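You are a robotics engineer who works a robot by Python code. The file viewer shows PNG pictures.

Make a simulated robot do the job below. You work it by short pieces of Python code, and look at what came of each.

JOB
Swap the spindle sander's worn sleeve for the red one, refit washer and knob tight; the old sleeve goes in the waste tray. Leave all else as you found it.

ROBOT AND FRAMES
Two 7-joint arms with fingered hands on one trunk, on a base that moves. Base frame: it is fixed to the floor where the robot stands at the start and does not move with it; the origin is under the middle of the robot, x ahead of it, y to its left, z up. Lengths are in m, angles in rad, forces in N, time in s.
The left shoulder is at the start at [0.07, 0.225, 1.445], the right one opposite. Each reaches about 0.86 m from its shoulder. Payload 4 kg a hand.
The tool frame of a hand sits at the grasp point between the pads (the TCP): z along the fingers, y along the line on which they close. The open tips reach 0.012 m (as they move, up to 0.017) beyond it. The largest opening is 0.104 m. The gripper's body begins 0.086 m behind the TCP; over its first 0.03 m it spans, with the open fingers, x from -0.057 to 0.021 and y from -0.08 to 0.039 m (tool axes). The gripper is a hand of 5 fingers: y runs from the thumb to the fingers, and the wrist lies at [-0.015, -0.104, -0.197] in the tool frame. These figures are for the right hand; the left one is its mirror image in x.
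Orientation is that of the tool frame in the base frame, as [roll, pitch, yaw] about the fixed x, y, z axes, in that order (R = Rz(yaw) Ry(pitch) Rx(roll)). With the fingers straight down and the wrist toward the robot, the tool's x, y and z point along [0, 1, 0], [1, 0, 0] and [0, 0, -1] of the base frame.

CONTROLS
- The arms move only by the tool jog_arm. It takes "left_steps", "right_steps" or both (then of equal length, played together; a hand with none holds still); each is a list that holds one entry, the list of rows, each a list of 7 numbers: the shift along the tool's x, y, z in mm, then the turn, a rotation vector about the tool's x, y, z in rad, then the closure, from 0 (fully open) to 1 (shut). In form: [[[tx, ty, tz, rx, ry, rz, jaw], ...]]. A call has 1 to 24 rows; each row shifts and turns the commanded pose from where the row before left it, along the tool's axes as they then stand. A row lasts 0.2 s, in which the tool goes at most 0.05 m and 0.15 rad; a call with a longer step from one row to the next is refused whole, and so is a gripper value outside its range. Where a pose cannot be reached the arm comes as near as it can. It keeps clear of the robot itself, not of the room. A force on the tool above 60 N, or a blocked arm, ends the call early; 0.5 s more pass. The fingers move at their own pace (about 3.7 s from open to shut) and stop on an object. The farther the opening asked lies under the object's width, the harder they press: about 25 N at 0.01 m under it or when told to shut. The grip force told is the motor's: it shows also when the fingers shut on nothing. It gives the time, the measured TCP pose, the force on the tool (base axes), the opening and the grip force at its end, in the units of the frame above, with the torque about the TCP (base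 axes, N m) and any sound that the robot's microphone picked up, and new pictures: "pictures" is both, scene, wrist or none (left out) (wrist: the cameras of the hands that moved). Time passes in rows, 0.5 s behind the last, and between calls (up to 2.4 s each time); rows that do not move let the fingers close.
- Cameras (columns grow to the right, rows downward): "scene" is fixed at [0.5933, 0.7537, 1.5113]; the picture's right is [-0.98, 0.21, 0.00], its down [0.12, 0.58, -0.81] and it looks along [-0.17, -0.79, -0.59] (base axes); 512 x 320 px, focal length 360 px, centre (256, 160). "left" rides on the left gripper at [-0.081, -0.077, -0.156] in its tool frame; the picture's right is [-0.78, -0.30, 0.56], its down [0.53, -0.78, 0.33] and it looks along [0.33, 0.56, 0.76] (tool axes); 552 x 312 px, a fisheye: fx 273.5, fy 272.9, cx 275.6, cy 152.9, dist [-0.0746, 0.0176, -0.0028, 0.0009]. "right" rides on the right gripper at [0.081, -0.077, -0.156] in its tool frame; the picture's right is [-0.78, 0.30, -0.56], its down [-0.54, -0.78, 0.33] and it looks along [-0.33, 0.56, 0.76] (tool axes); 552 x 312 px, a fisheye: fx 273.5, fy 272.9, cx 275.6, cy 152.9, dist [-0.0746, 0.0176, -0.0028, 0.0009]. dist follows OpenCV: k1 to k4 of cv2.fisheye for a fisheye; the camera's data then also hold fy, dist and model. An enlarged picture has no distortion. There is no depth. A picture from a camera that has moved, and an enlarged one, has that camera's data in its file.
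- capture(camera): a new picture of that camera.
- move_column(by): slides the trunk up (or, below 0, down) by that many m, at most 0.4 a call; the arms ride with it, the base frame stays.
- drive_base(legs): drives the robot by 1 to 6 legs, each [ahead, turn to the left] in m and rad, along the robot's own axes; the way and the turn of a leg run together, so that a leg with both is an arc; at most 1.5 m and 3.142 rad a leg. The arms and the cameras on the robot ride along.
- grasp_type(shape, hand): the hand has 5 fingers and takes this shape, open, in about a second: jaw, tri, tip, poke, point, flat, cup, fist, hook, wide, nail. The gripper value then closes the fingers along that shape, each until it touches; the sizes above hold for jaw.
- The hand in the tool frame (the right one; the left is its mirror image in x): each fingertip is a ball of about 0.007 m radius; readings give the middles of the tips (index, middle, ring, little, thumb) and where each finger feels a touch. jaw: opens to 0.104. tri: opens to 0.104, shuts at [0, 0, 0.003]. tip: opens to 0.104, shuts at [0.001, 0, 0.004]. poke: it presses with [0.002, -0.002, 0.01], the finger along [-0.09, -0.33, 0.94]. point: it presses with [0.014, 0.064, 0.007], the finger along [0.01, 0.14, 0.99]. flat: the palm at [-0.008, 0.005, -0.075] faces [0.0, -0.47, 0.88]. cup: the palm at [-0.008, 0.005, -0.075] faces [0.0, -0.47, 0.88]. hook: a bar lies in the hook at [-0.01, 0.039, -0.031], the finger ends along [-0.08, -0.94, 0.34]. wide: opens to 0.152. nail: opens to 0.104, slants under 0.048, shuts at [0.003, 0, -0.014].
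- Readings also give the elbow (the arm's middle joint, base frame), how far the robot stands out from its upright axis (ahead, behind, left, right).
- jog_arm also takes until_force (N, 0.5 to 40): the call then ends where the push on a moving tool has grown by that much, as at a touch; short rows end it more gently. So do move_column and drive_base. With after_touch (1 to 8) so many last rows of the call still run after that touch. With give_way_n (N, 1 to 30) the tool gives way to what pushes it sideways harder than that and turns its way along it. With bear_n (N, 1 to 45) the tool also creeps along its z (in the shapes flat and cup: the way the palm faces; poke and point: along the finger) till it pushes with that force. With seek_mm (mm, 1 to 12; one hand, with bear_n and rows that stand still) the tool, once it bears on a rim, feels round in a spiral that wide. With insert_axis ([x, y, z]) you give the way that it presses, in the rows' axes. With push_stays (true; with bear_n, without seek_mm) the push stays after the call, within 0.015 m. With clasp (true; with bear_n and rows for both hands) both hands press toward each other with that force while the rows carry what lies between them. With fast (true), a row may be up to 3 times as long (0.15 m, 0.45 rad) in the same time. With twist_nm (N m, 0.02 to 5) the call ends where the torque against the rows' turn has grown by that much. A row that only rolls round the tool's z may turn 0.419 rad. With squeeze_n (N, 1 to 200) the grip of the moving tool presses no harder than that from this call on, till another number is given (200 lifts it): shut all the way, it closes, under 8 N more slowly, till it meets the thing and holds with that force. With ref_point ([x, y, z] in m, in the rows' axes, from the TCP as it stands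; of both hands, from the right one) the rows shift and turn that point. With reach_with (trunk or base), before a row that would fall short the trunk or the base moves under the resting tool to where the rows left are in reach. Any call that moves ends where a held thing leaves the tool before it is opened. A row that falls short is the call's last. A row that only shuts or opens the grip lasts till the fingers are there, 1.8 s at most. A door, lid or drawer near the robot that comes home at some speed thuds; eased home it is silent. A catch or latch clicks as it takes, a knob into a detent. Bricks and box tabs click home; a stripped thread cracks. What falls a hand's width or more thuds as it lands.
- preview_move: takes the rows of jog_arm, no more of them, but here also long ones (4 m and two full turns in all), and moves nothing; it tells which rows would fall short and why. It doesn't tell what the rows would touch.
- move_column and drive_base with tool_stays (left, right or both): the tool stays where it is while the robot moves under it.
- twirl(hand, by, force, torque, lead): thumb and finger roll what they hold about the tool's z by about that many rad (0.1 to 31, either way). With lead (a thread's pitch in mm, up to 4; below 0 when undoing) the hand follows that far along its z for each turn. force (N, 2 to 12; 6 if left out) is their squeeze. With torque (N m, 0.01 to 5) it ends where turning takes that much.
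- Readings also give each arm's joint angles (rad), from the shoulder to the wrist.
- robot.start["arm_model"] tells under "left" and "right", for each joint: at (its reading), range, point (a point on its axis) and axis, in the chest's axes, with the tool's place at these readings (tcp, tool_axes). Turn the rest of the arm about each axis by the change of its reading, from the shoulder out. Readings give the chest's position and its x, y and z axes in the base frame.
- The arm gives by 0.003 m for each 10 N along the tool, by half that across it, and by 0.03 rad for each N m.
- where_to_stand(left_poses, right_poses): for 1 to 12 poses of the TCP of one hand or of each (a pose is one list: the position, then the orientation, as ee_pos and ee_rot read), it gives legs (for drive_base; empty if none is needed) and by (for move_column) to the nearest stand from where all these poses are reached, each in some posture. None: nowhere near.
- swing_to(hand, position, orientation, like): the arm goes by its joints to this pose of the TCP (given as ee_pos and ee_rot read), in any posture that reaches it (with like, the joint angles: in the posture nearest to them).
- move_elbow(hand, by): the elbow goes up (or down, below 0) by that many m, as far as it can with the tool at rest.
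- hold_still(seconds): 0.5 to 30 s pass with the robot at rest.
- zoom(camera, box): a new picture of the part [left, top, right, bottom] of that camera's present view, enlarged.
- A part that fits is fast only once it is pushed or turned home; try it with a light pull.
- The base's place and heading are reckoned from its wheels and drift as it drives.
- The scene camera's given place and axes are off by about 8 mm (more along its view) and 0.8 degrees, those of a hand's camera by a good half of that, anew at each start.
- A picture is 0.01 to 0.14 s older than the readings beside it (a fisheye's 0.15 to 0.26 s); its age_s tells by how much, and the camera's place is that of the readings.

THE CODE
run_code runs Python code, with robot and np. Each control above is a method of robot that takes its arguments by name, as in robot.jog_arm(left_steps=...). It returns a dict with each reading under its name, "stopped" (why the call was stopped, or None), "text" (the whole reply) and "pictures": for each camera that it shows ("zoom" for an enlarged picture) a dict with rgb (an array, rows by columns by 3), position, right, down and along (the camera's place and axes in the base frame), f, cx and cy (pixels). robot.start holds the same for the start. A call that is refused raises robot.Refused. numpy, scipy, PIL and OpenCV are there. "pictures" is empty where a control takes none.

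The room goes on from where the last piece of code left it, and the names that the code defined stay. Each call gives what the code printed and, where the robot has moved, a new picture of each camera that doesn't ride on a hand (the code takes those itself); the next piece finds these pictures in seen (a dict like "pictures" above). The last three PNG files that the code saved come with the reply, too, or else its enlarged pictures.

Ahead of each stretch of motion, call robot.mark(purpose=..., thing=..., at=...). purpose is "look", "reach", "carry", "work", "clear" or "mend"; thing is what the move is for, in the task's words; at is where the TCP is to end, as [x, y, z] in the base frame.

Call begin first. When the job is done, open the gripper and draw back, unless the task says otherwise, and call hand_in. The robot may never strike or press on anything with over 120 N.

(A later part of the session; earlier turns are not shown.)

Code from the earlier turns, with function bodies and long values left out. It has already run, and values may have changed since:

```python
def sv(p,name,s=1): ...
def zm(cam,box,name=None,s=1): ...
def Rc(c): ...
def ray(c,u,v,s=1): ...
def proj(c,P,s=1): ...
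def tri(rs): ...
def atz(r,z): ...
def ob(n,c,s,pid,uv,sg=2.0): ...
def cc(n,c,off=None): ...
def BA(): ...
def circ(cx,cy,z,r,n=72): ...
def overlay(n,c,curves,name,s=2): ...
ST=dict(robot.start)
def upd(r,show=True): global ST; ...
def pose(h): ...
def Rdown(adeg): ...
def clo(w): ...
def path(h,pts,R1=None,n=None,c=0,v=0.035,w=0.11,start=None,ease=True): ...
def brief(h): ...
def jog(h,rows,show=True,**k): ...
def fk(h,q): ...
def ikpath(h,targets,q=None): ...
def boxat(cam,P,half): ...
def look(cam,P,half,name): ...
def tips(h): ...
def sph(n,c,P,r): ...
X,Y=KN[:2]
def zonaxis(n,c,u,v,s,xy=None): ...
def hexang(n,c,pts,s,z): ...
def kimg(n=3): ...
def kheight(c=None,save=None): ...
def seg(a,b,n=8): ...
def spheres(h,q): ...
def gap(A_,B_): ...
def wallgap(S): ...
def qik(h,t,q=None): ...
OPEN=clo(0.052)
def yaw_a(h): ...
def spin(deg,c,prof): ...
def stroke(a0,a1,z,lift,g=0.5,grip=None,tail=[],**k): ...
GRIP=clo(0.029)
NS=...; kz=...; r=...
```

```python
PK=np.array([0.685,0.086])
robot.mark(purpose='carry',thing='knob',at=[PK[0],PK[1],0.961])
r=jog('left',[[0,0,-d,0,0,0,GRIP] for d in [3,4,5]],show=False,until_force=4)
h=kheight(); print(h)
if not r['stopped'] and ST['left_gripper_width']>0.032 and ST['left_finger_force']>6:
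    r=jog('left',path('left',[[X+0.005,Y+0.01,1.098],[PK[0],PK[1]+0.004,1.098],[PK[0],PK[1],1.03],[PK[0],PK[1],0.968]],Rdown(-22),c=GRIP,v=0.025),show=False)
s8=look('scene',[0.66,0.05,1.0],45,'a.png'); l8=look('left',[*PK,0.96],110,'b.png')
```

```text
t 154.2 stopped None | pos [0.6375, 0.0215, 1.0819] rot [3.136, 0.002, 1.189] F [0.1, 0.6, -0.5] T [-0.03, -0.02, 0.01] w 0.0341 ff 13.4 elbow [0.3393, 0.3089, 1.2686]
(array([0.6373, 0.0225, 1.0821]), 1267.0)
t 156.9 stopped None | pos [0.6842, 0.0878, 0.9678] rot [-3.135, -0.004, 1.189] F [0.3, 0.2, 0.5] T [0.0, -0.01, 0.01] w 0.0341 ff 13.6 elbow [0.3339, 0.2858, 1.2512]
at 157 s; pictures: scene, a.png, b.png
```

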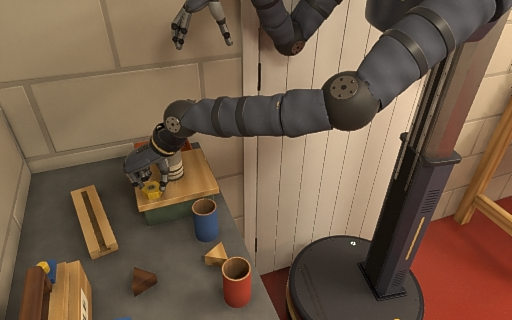

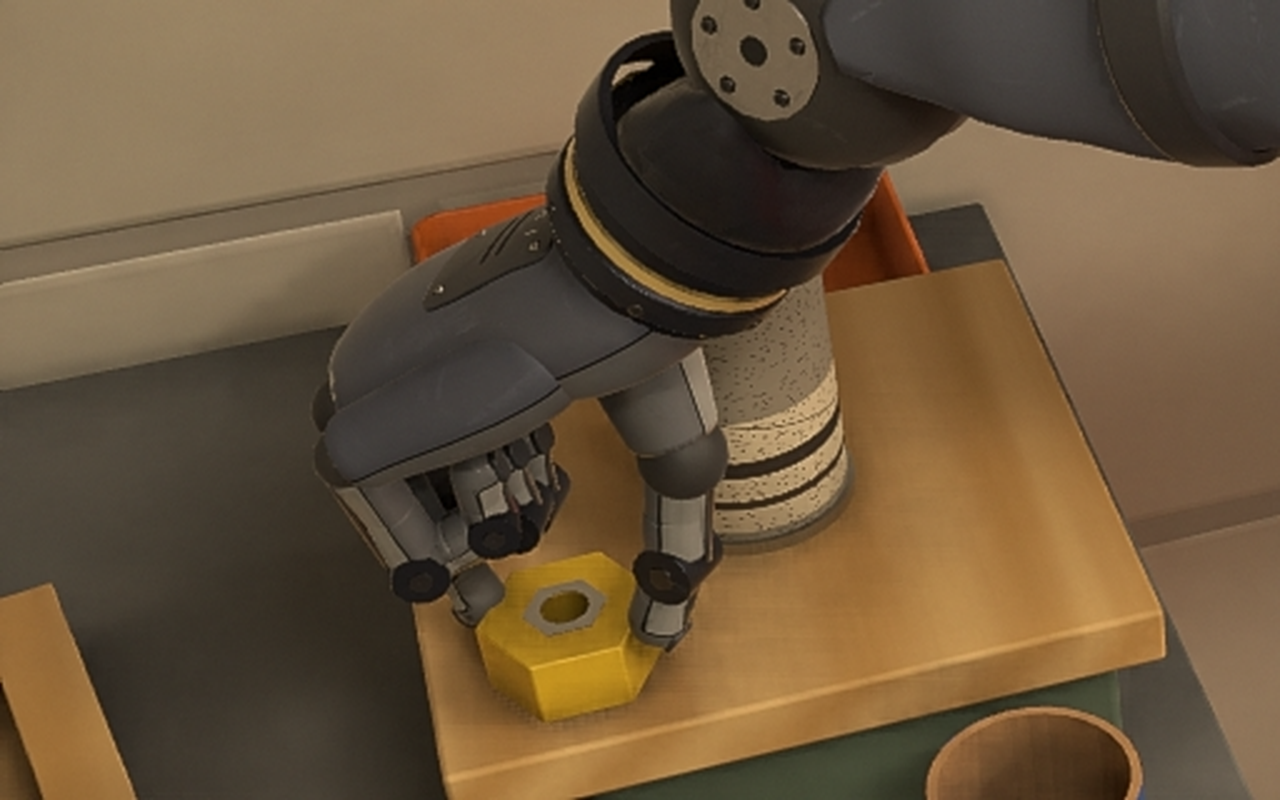

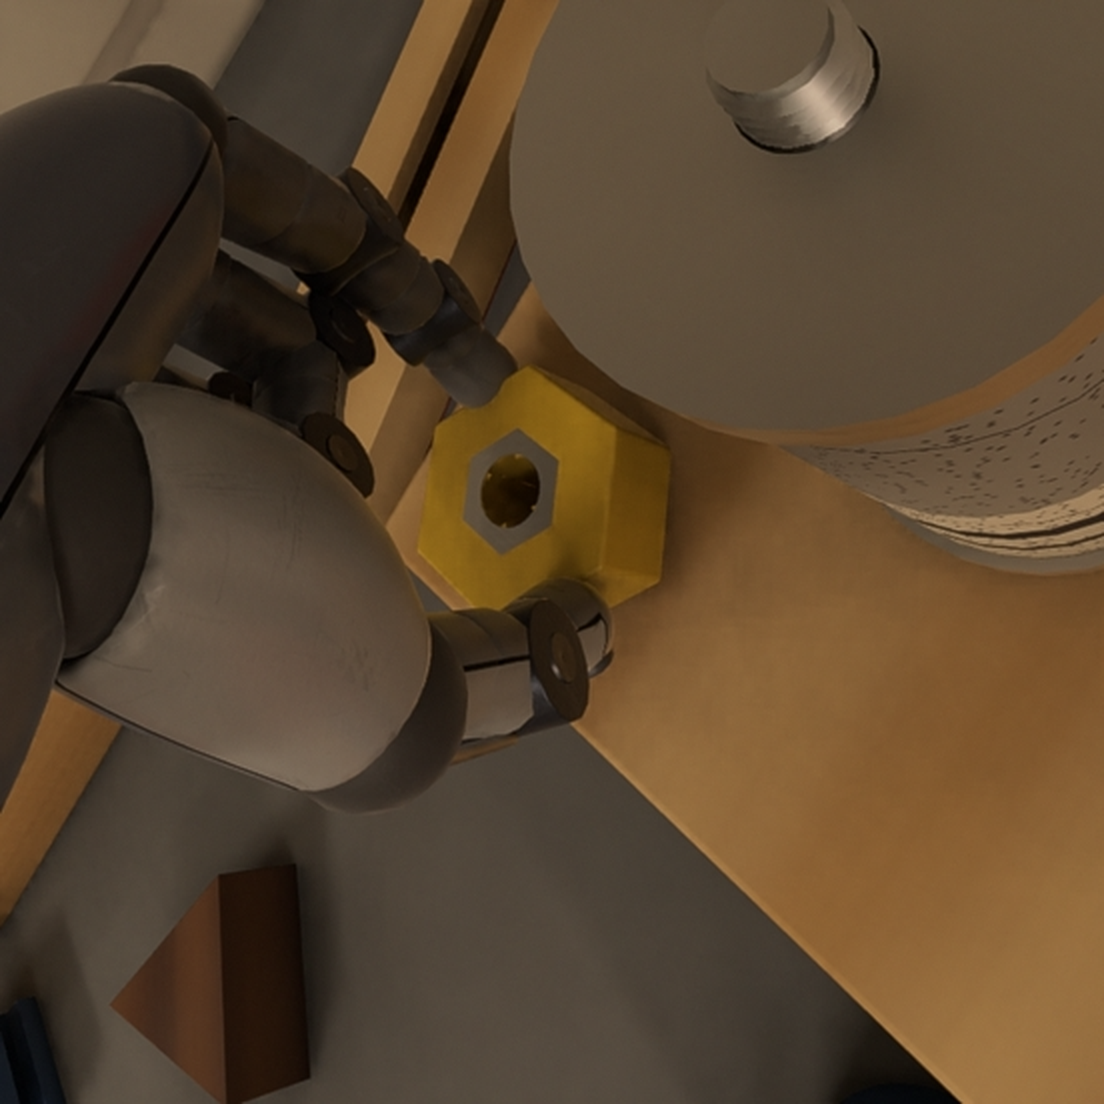

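```python
r=jog('left',[[0,0,1.2,0,0,0,GRIP] for _ in range(5)]+[[0,0,0,0,0,0,clo(0.056)]],until_force=2,after_touch=1)
s8=look('scene',[*PK,0.96],27,'a.png'); l8=look('left',[*PK,0.96],110,'b.png'); l9=look('left',[X,Y,1.048],60,'c.png')
```

```text
t: 159.7
left_ee_pos: [0.6829, 0.087, 0.9666]
left_ee_rot: [-3.135, -0.004, 1.189]
left_wrist_force: [-0.6, 0.6, -0.8]
left_mean force: [-0.06, -0.24, 0.16]
left_ft_torque: [0.0, -0.02, -0.01]
left_gripper_width: 0.0555
left_finger_force: 0.1
left_shape: tip
left_fingertips: [[0.0003, 0.0352, 0.0039], [0.0092, -0.0037, -0.0478], [0.0257, -0.0072, -0.0585], [0.0368, -0.0081, -0.0637], [0.0005, -0.0367, 0.0029]]
left_joint angles: [0.911, 0.232, -1.143, 0.852, 0.757, -0.703, 0.272]
left_elbow: [0.3315, 0.2841, 1.2496]
right_ee_pos: [0.5244, -0.0962, 1.2293]
right_ee_rot: [-3.139, -0.001, 1.571]
right_wrist_force: [0.5, 0.1, 0.2]
right_mean force: [0.12, -0.08, -0.01]
right_ft_torque: [0.0, -0.04, -0.01]
right_gripper_width: 0.1037
right_finger_force: 0.1
right_shape: jaw
right_fingertips: [[0.0058, 0.0572, 0.0033], [-0.0106, 0.0582, 0.0044], [-0.028, 0.0587, -0.0005], [-0.0432, 0.0565, -0.0194], [0.0, -0.0583, 0.0027]]
right_joint angles: [0.6, 0.044, -0.415, 2.042, 0.023, -1.984, 0.428]
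right_elbow: [0.2725, -0.2331, 1.1827]
left joints allow a turn about the tool's z of: [0.524, -1.222]
a touch in row 4; it went on from row 6
trunk travel left (down, up): [-0.94, 0.0]
robot x, y, heading: [0.0012, -0.0026, -0.001]
stands out: [0.736, 0.27, 0.362, 0.308]
chest position: [-0.0001, 0.0005, 1.4449]
chest axes: [[1.0, 0.0, -0.0002], [0.0, 1.0, 0.0], [0.0002, 0.0, 1.0]]
at 160 s; pictures: scene, a.png, b.png, c.png
```

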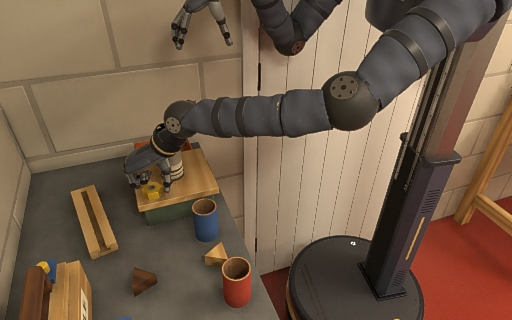

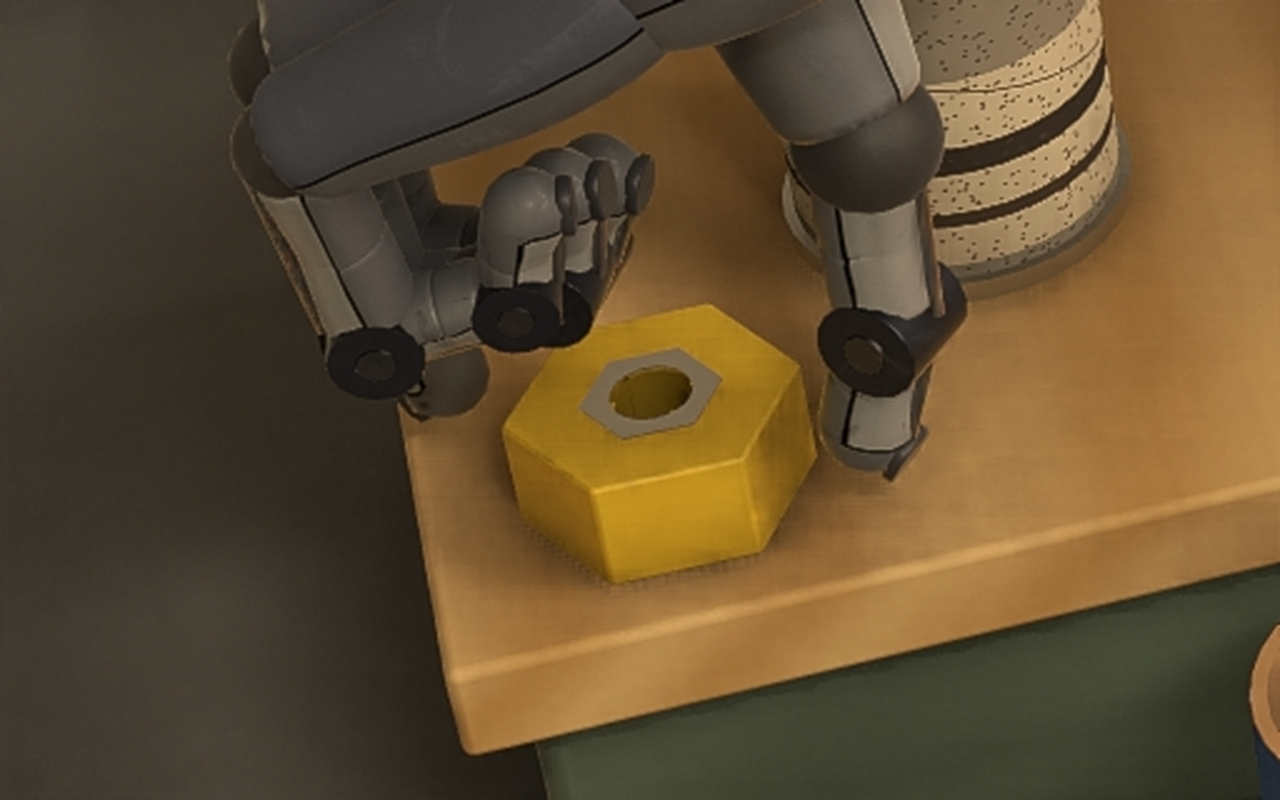

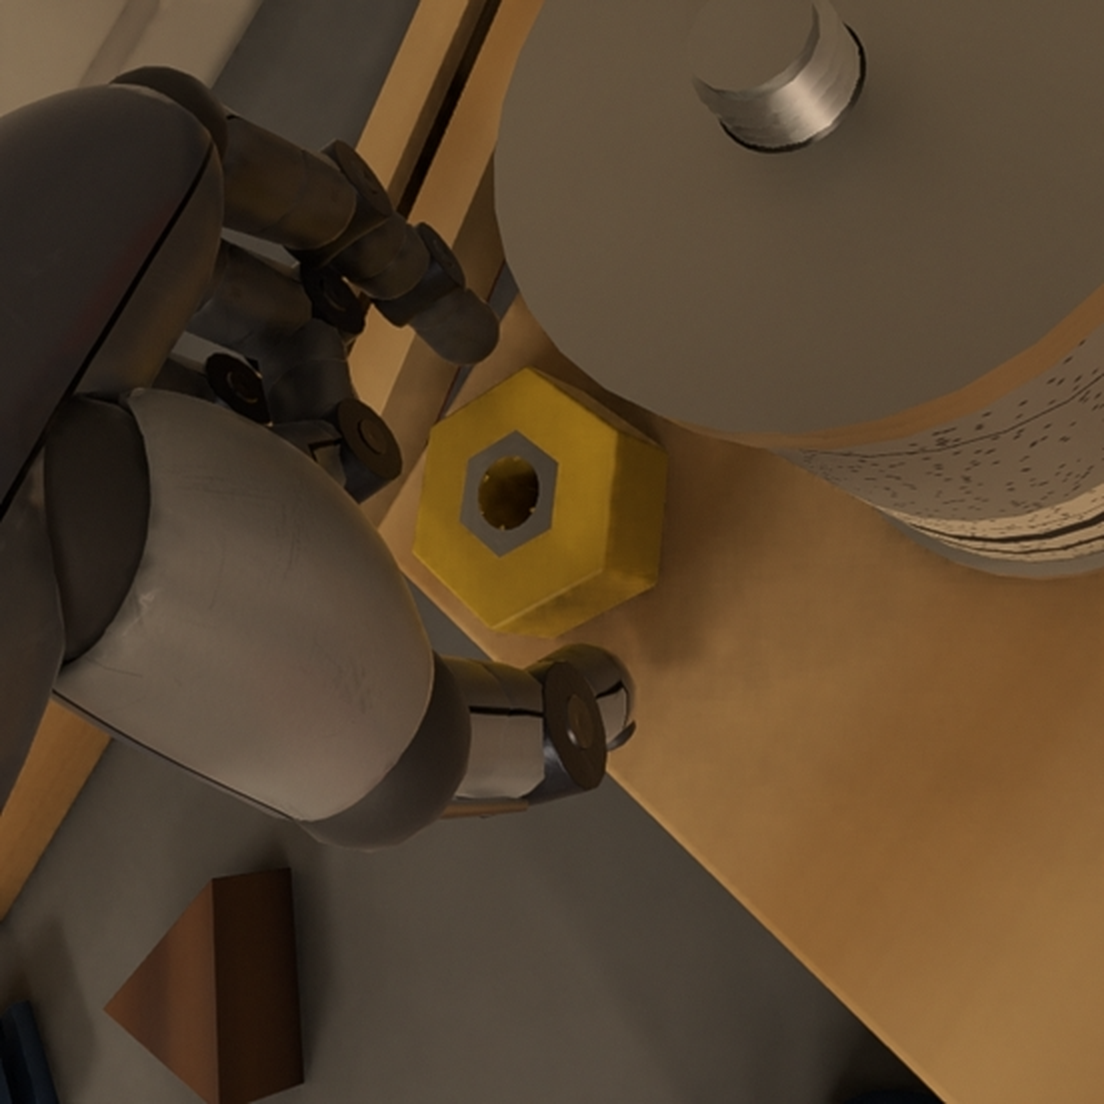

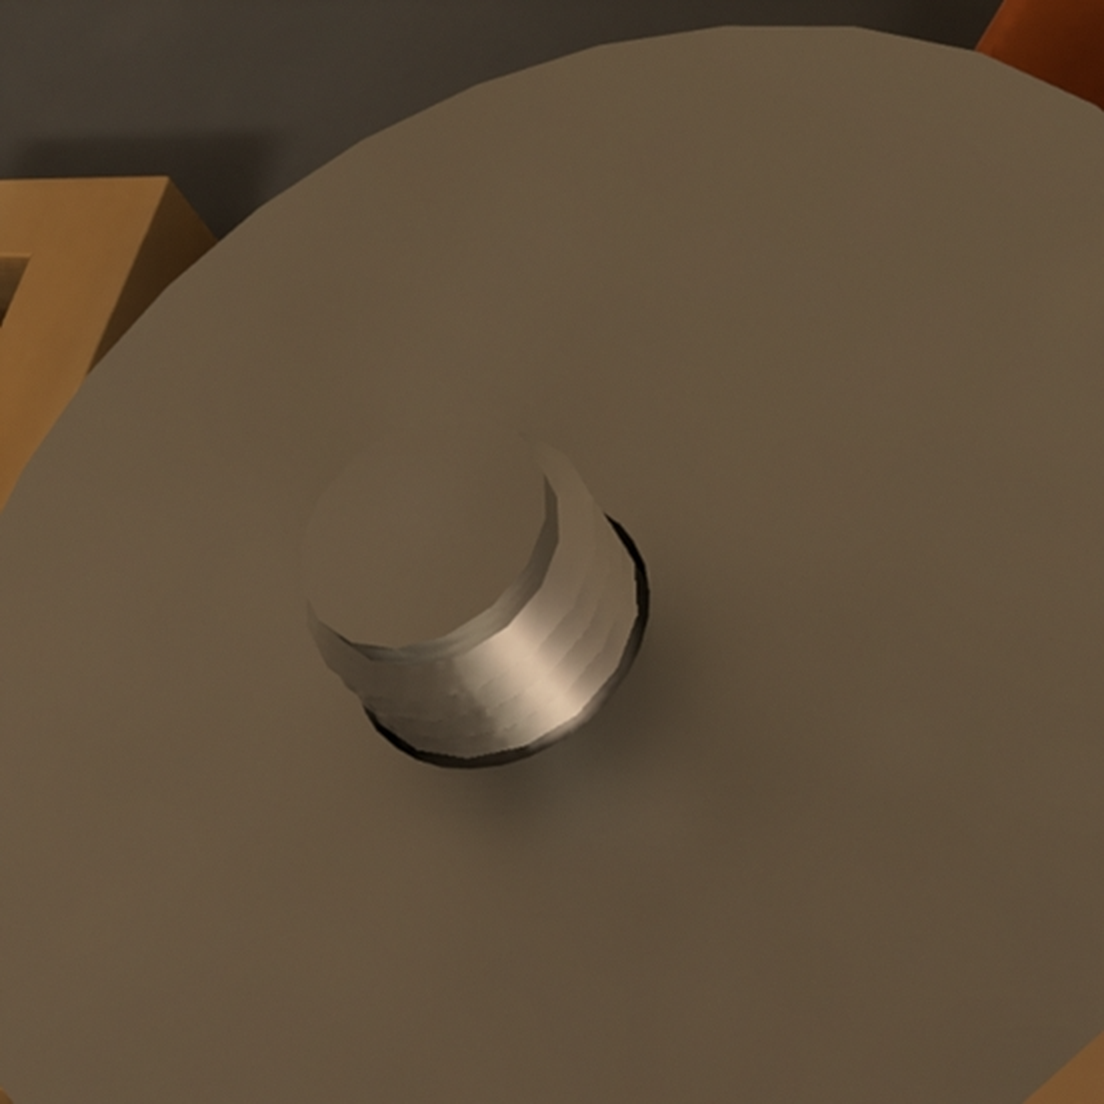

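```python
KP=atz(ray(cc('scene',s8),651,392,2.5),0.9652); print('knob at',KP, atz(ray(cc('left',l8),509,493,2),0.9652))
print('stud',atz(ray(cc('left',l9),497,625,2),1.0453),atz(ray(cc('left',l9),424,535,2),1.053))
robot.mark(purpose='reach',thing='washer',at=[X,Y,1.046])
r=jog('left',path('left',[[0.683,0.088,1.02],[0.678,0.082,1.09],[X,Y,1.085]],Rdown(-25),c=clo(0.095),v=0.03),show=False)
r=upd(robot.grasp_type(shape='tri',hand='left'),False); print(ST['left_fingertips'])
r=jog('left',path('left',[[X,Y,1.0465]],Rdown(-25),n=6,c=clo(0.072)))
s9=look('scene',[X,Y,1.045],27,'a.png'); l9=look('left',[X,Y,1.045],85,'b.png')
```

```text
knob at [0.6837 0.0882 0.9652] [0.6849 0.0897 0.9652]
stud [0.6377 0.022  1.0453] [0.6378 0.0221 1.053 ]
t 161.9 stopped None | pos [0.636, 0.0223, 1.0846] rot [-3.138, -0.002, 1.135] F [-0.2, -0.6, 0.7] T [0.04, 0.02, -0.02] w 0.0956 ff 0.1 elbow [0.3393, 0.3084, 1.2758]
[[-0.0079, 0.0548, 0.0042], [0.0082, 0.0543, 0.004], [0.0247, -0.0064, -0.0548], [0.036, -0.0076, -0.0625], [0.0001, -0.0587, 0.0024]]
t: 164.4
left_ee_pos: [0.6369, 0.0238, 1.0455]
left_ee_rot: [3.136, 0.004, 1.135]
left_wrist_force: [-1.5, -0.6, 0.0]
left_ft_torque: [0.0, 0.0, -0.01]
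left_gripper_width: 0.0736
left_finger_force: 0.1
left_shape: tri
left_fingertips: [[-0.0084, 0.0433, 0.0043], [0.0084, 0.0431, 0.0037], [0.0247, -0.0064, -0.0548], [0.0365, -0.0075, -0.0605], [-0.0003, -0.0442, 0.0029]]
left_joint angles: [0.927, 0.295, -1.152, 1.272, 0.635, -0.97, 0.506]
left_elbow: [0.3317, 0.3036, 1.2594]
right_ee_pos: [0.5244, -0.0963, 1.2292]
right_ee_rot: [-3.139, -0.001, 1.571]
right_wrist_force: [-0.2, -0.2, -0.4]
right_ft_torque: [0.02, 0.04, 0.01]
right_gripper_width: 0.1037
right_finger_force: 0.1
right_shape: jaw
right_fingertips: [[0.0058, 0.0572, 0.0033], [-0.0106, 0.0582, 0.0044], [-0.028, 0.0587, -0.0005], [-0.0432, 0.0565, -0.0194], [0.0, -0.0583, 0.0027]]
right_joint angles: [0.6, 0.044, -0.417, 2.042, 0.023, -1.984, 0.428]
right_elbow: [0.2682, -0.233, 1.18]
left joints allow a turn about the tool's z of: [1.222, -1.222]
trunk travel left (down, up): [-0.94, 0.0]
robot x, y, heading: [0.0012, -0.0026, -0.001]
stands out: [0.71, 0.27, 0.383, 0.308]
chest position: [-0.0005, -0.0001, 1.4445]
chest axes: [[1.0, 0.0, -0.0002], [0.0, 1.0, 0.0001], [0.0002, -0.0001, 1.0]]
at 164 s; pictures: scene, a.png, b.png
```

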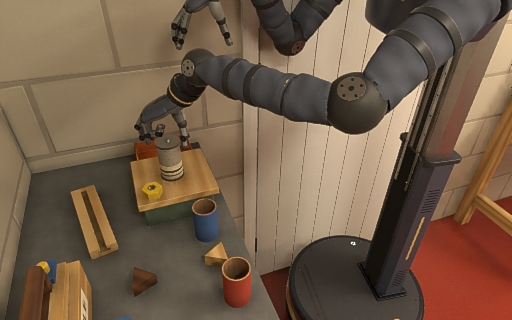

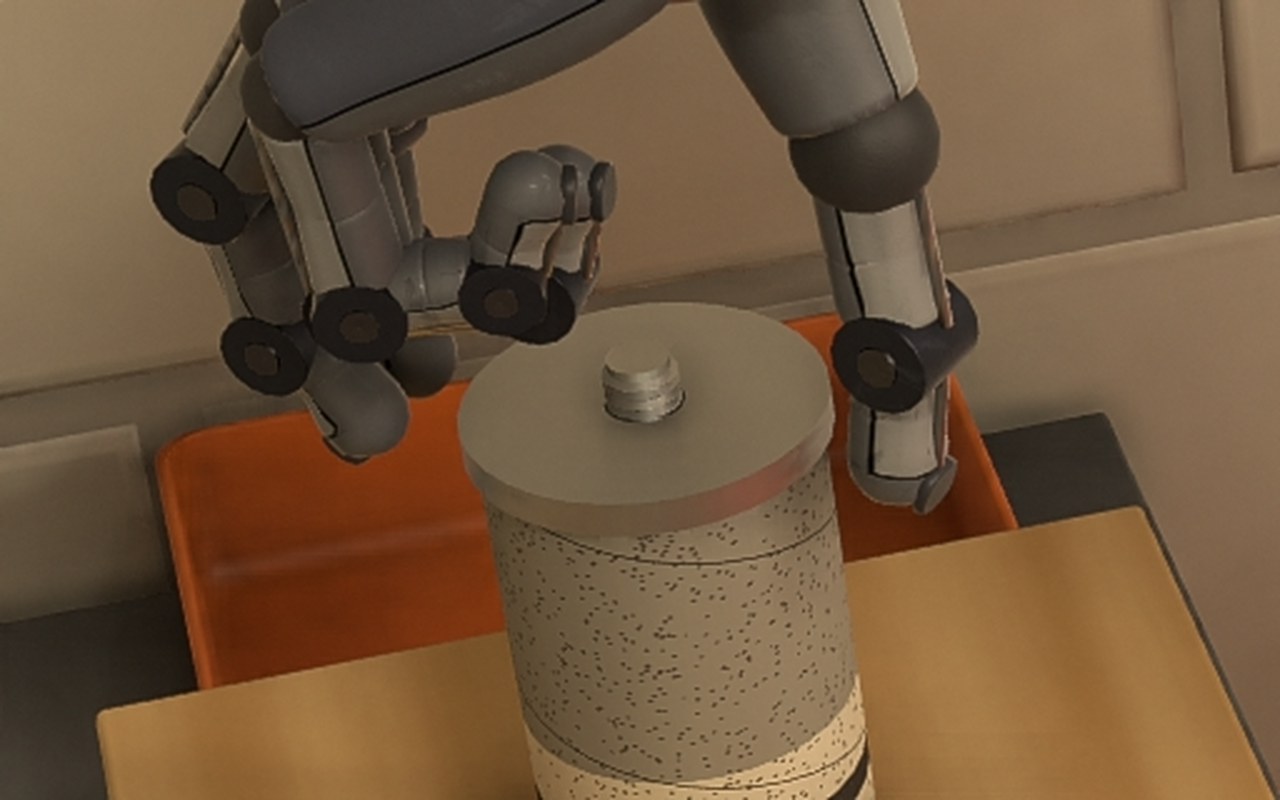

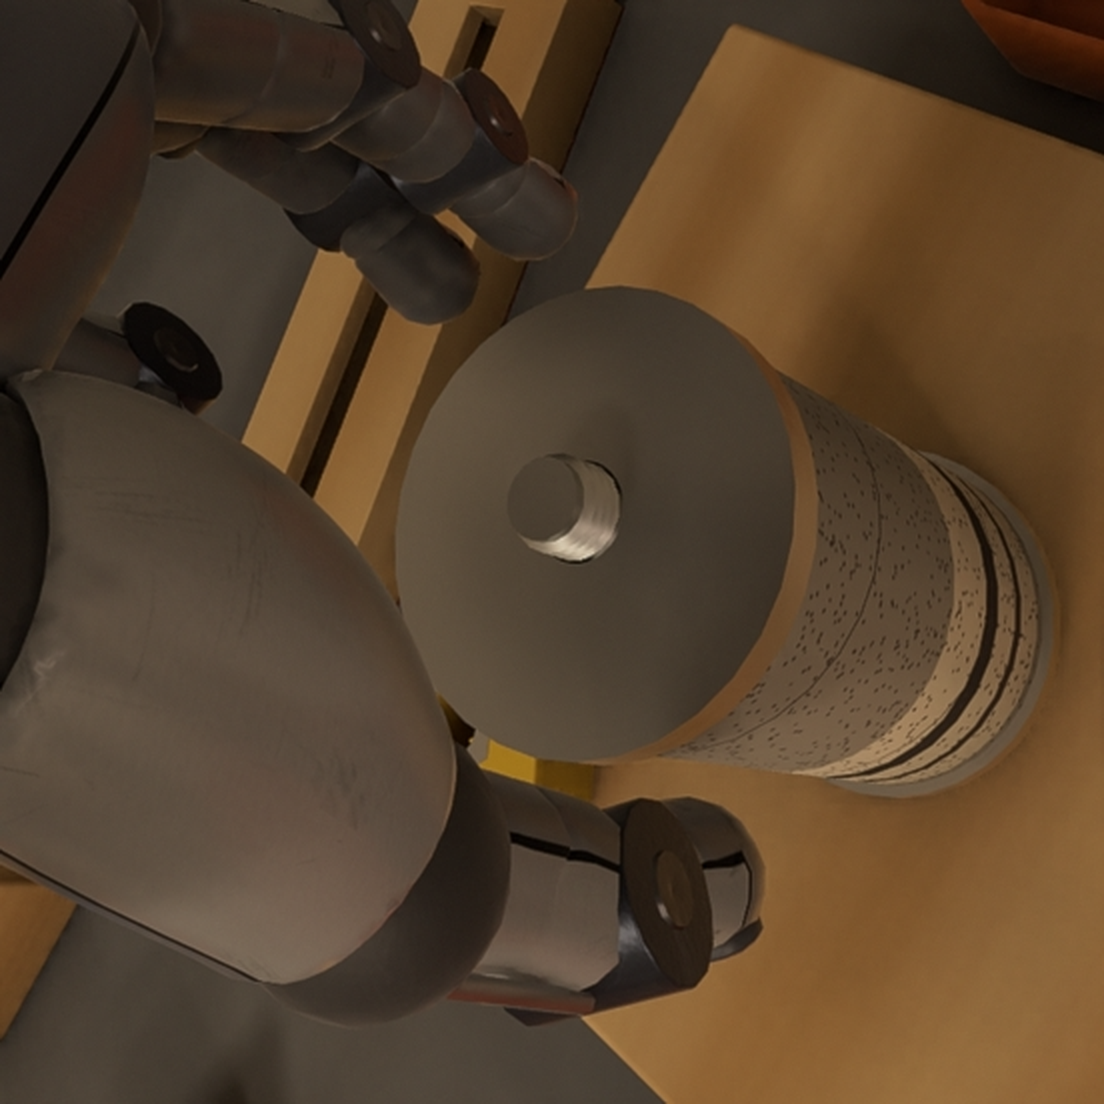

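```python
GW=clo(0.046)
rows=path('left',[[X+0.0003,Y+0.0002,1.0456]],Rdown(-25),n=1,c=clo(0.066),ease=False)+[[0,0,0,0,0,0,GW]]
r=jog('left',rows,show=False,squeeze_n=9); print(ST['left_fingertips'],ST.get('left_touch'))
W0=pose('left'); l10=look('left',[X,Y,1.045],85,'c.png')
robot.mark(purpose='carry',thing='washer',at=[KP[0],KP[1],0.971])
r=jog('left',[[0,0,-d,0,0,0,GW] for d in [2,3,4,5]],until_force=4,show=False); print(ST['left_fingertips'],r.get('left_touch'))
s9=look('scene',[X,Y,1.045],27,'a.png'); l9=look('left',[X,Y,1.055],85,'b.png')
```

```text
t 165.8 stopped None | pos [0.638, 0.0219, 1.0465] rot [-3.137, -0.004, 1.134] F [-0.7, 1.4, -0.7] T [0.0, -0.01, 0.02] w 0.0504 ff 8.8 elbow [0.3335, 0.2991, 1.2552]
[[-0.0088, 0.032, 0.0041], [0.0093, 0.032, 0.0033], [0.0248, -0.007, -0.0614], [0.036, -0.0081, -0.0667], [0.0009, -0.0346, 0.003]] [[-0.0078, 0.027, 0.004], [0.0072, 0.0268, 0.0039], None, None, [-0.001, -0.0283, 0.0031]]
t 167.1 stopped None | pos [0.6387, 0.0225, 1.062] rot [-3.137, -0.004, 1.134] F [0.5, 0.1, -1.0] T [0.0, 0.02, -0.01] w 0.0503 ff 8.9 elbow [0.3387, 0.3051, 1.2615]
[[-0.0088, 0.032, 0.0041], [0.0093, 0.032, 0.0033], [0.0252, -0.004, -0.0662], [0.0373, -0.0066, -0.0696], [-0.0003, -0.0329, 0.0033]] [[-0.008, 0.0279, 0.0045], [0.0071, 0.0273, 0.0045], None, None, [-0.0006, -0.0281, 0.0025]]
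at 167 s; pictures: scene, c.png, a.png, b.png
```

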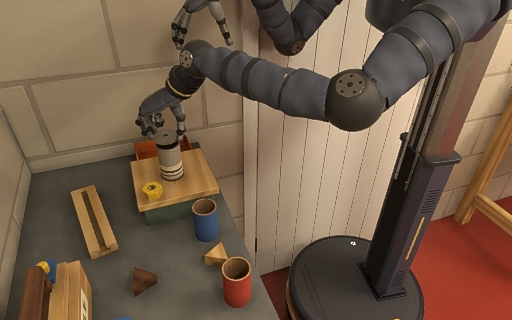

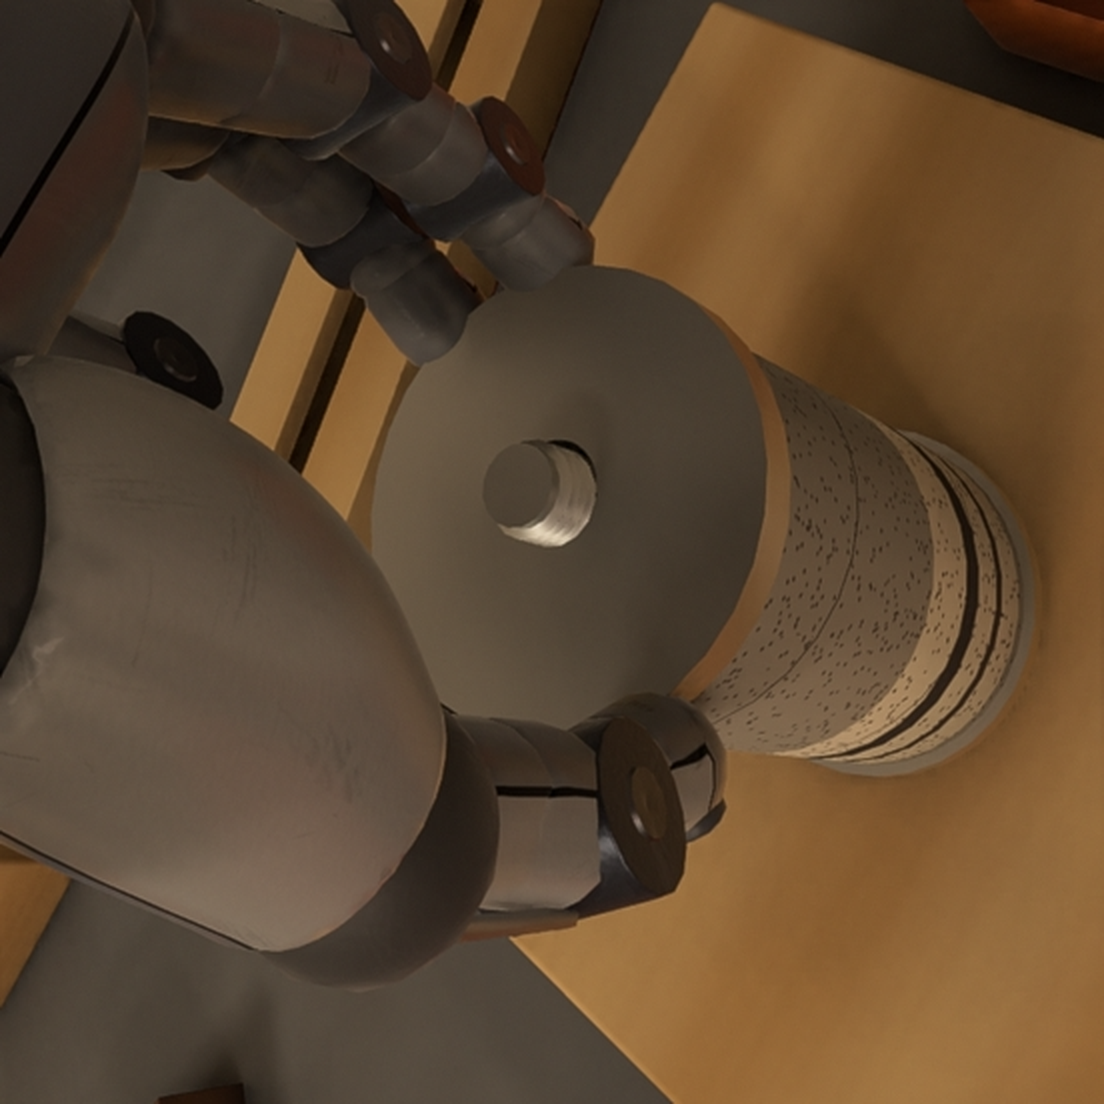

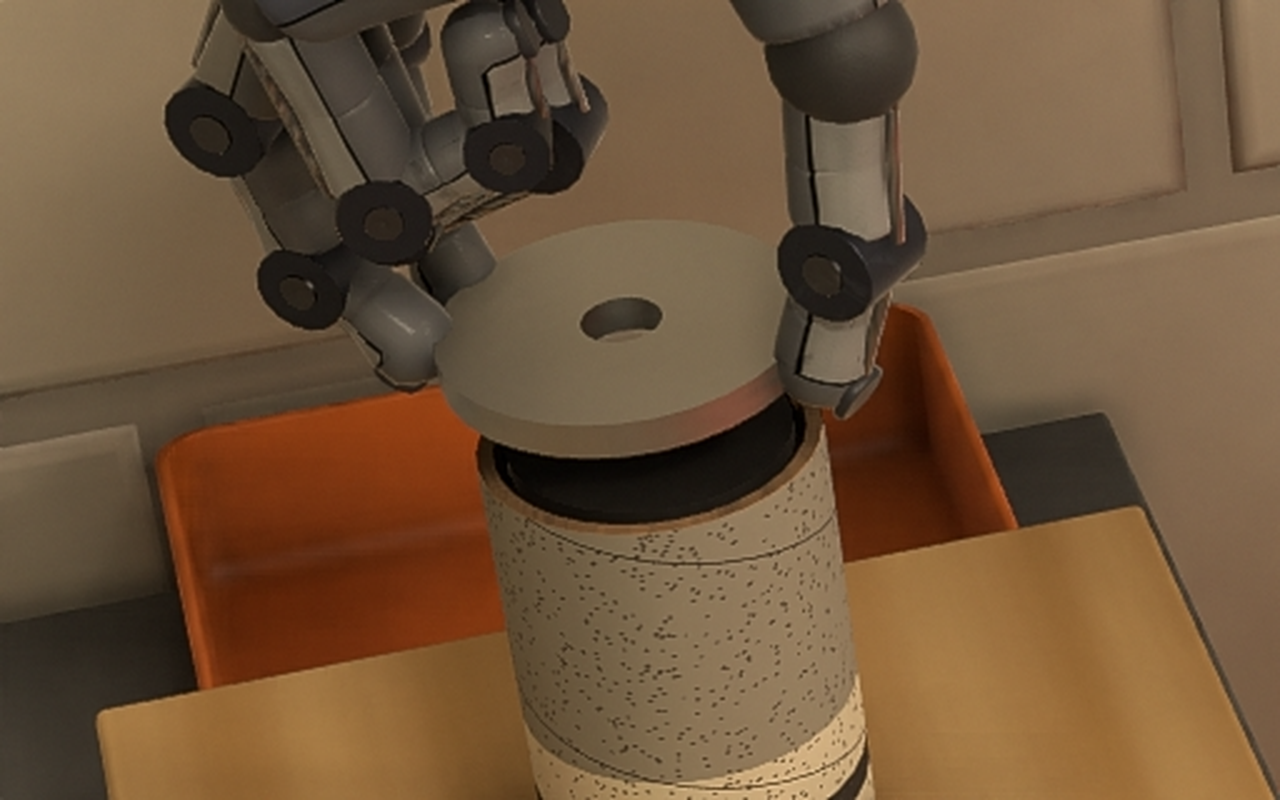

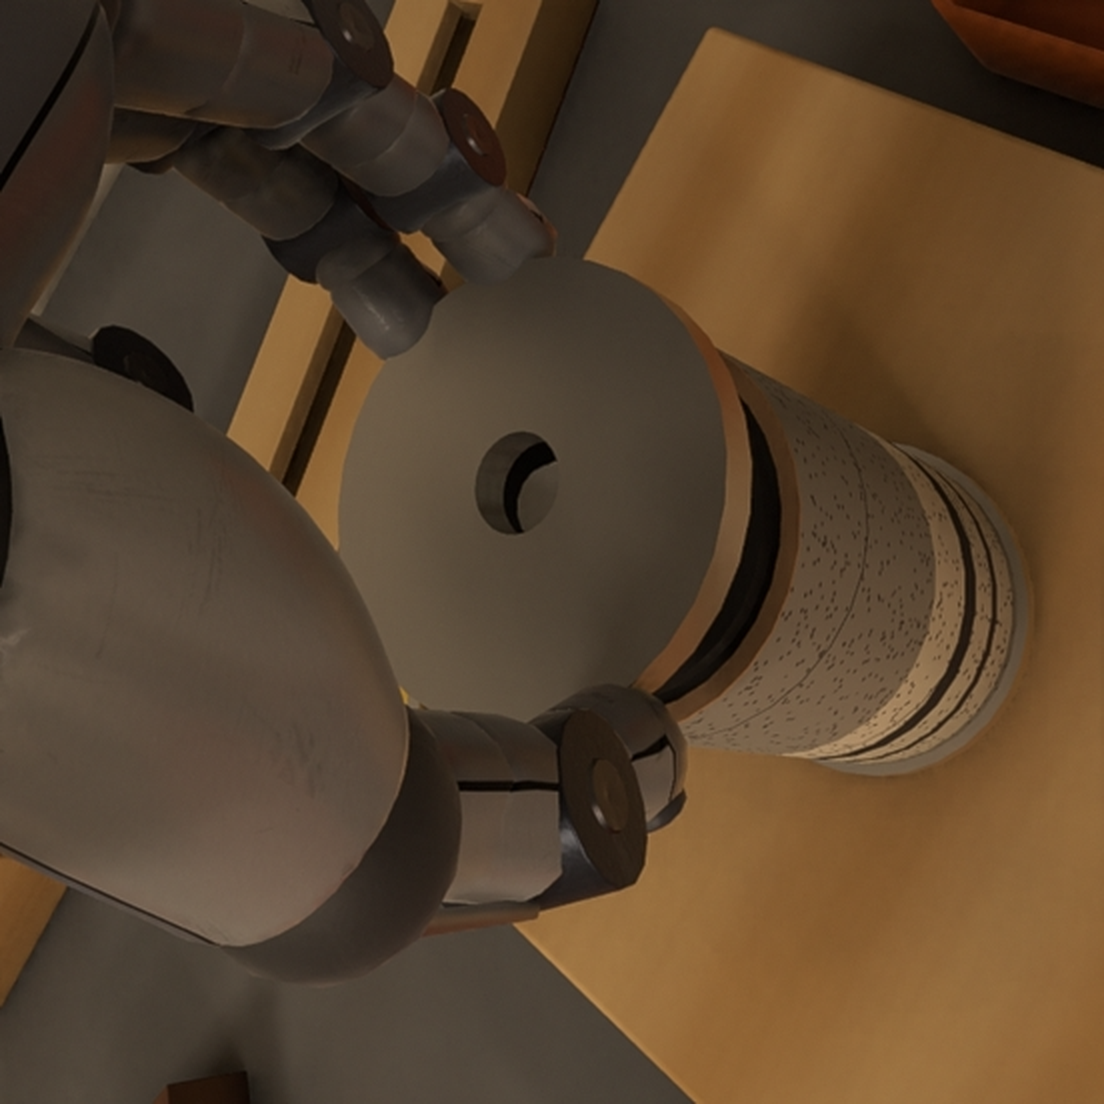

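```python
r=jog('left',path('left',[[X+0.003,Y+0.002,1.08],[KP[0],KP[1]+0.006,1.08],[KP[0],KP[1]+0.002,1.02],[KP[0],KP[1],0.977]],Rdown(-25),c=GW,v=0.022),show=False)
print(r.get('left_touch'))
if not r['stopped']:
    r=jog('left',[[0,0,1.3,0,0,0,GW] for _ in range(7)],until_force=1.8,show=False); print(r.get('left_touch'))
s9=look('scene',[KP[0],KP[1],0.965],27,'a.png'); l9=look('left',[KP[0],KP[1],0.965],85,'b.png')
```

```text
t 169.9 stopped None | pos [0.6826, 0.086, 0.9748] rot [3.139, -0.003, 1.133] F [-0.5, 0.0, -0.3] T [0.02, 0.0, -0.02] w 0.0503 ff 9.5 elbow [0.3307, 0.2914, 1.2525]
[[-0.0087, 0.0281, 0.0037], [0.0069, 0.0273, 0.004], None, None, [-0.0014, -0.0283, 0.0026]]
t 171.4 stopped stopped in row 5 (left hand): the force on the tool changed by as much as was asked; the commanded pose now lies on the row's line, as far along as the tool got | pos [0.6833, 0.085, 0.9728] rot [3.14, -0.003, 1.135] F [-0.7, 1.1, 1.3] T [0.01, -0.03, -0.04] w 0.0503 ff 8.7 elbow [0.3322, 0.2886, 1.2525]
[[-0.0076, 0.0286, 0.0041], [0.0074, 0.0276, 0.004], None, None, [-0.0012, -0.028, 0.0024]]
at 171 s; pictures: scene, a.png, b.png
```

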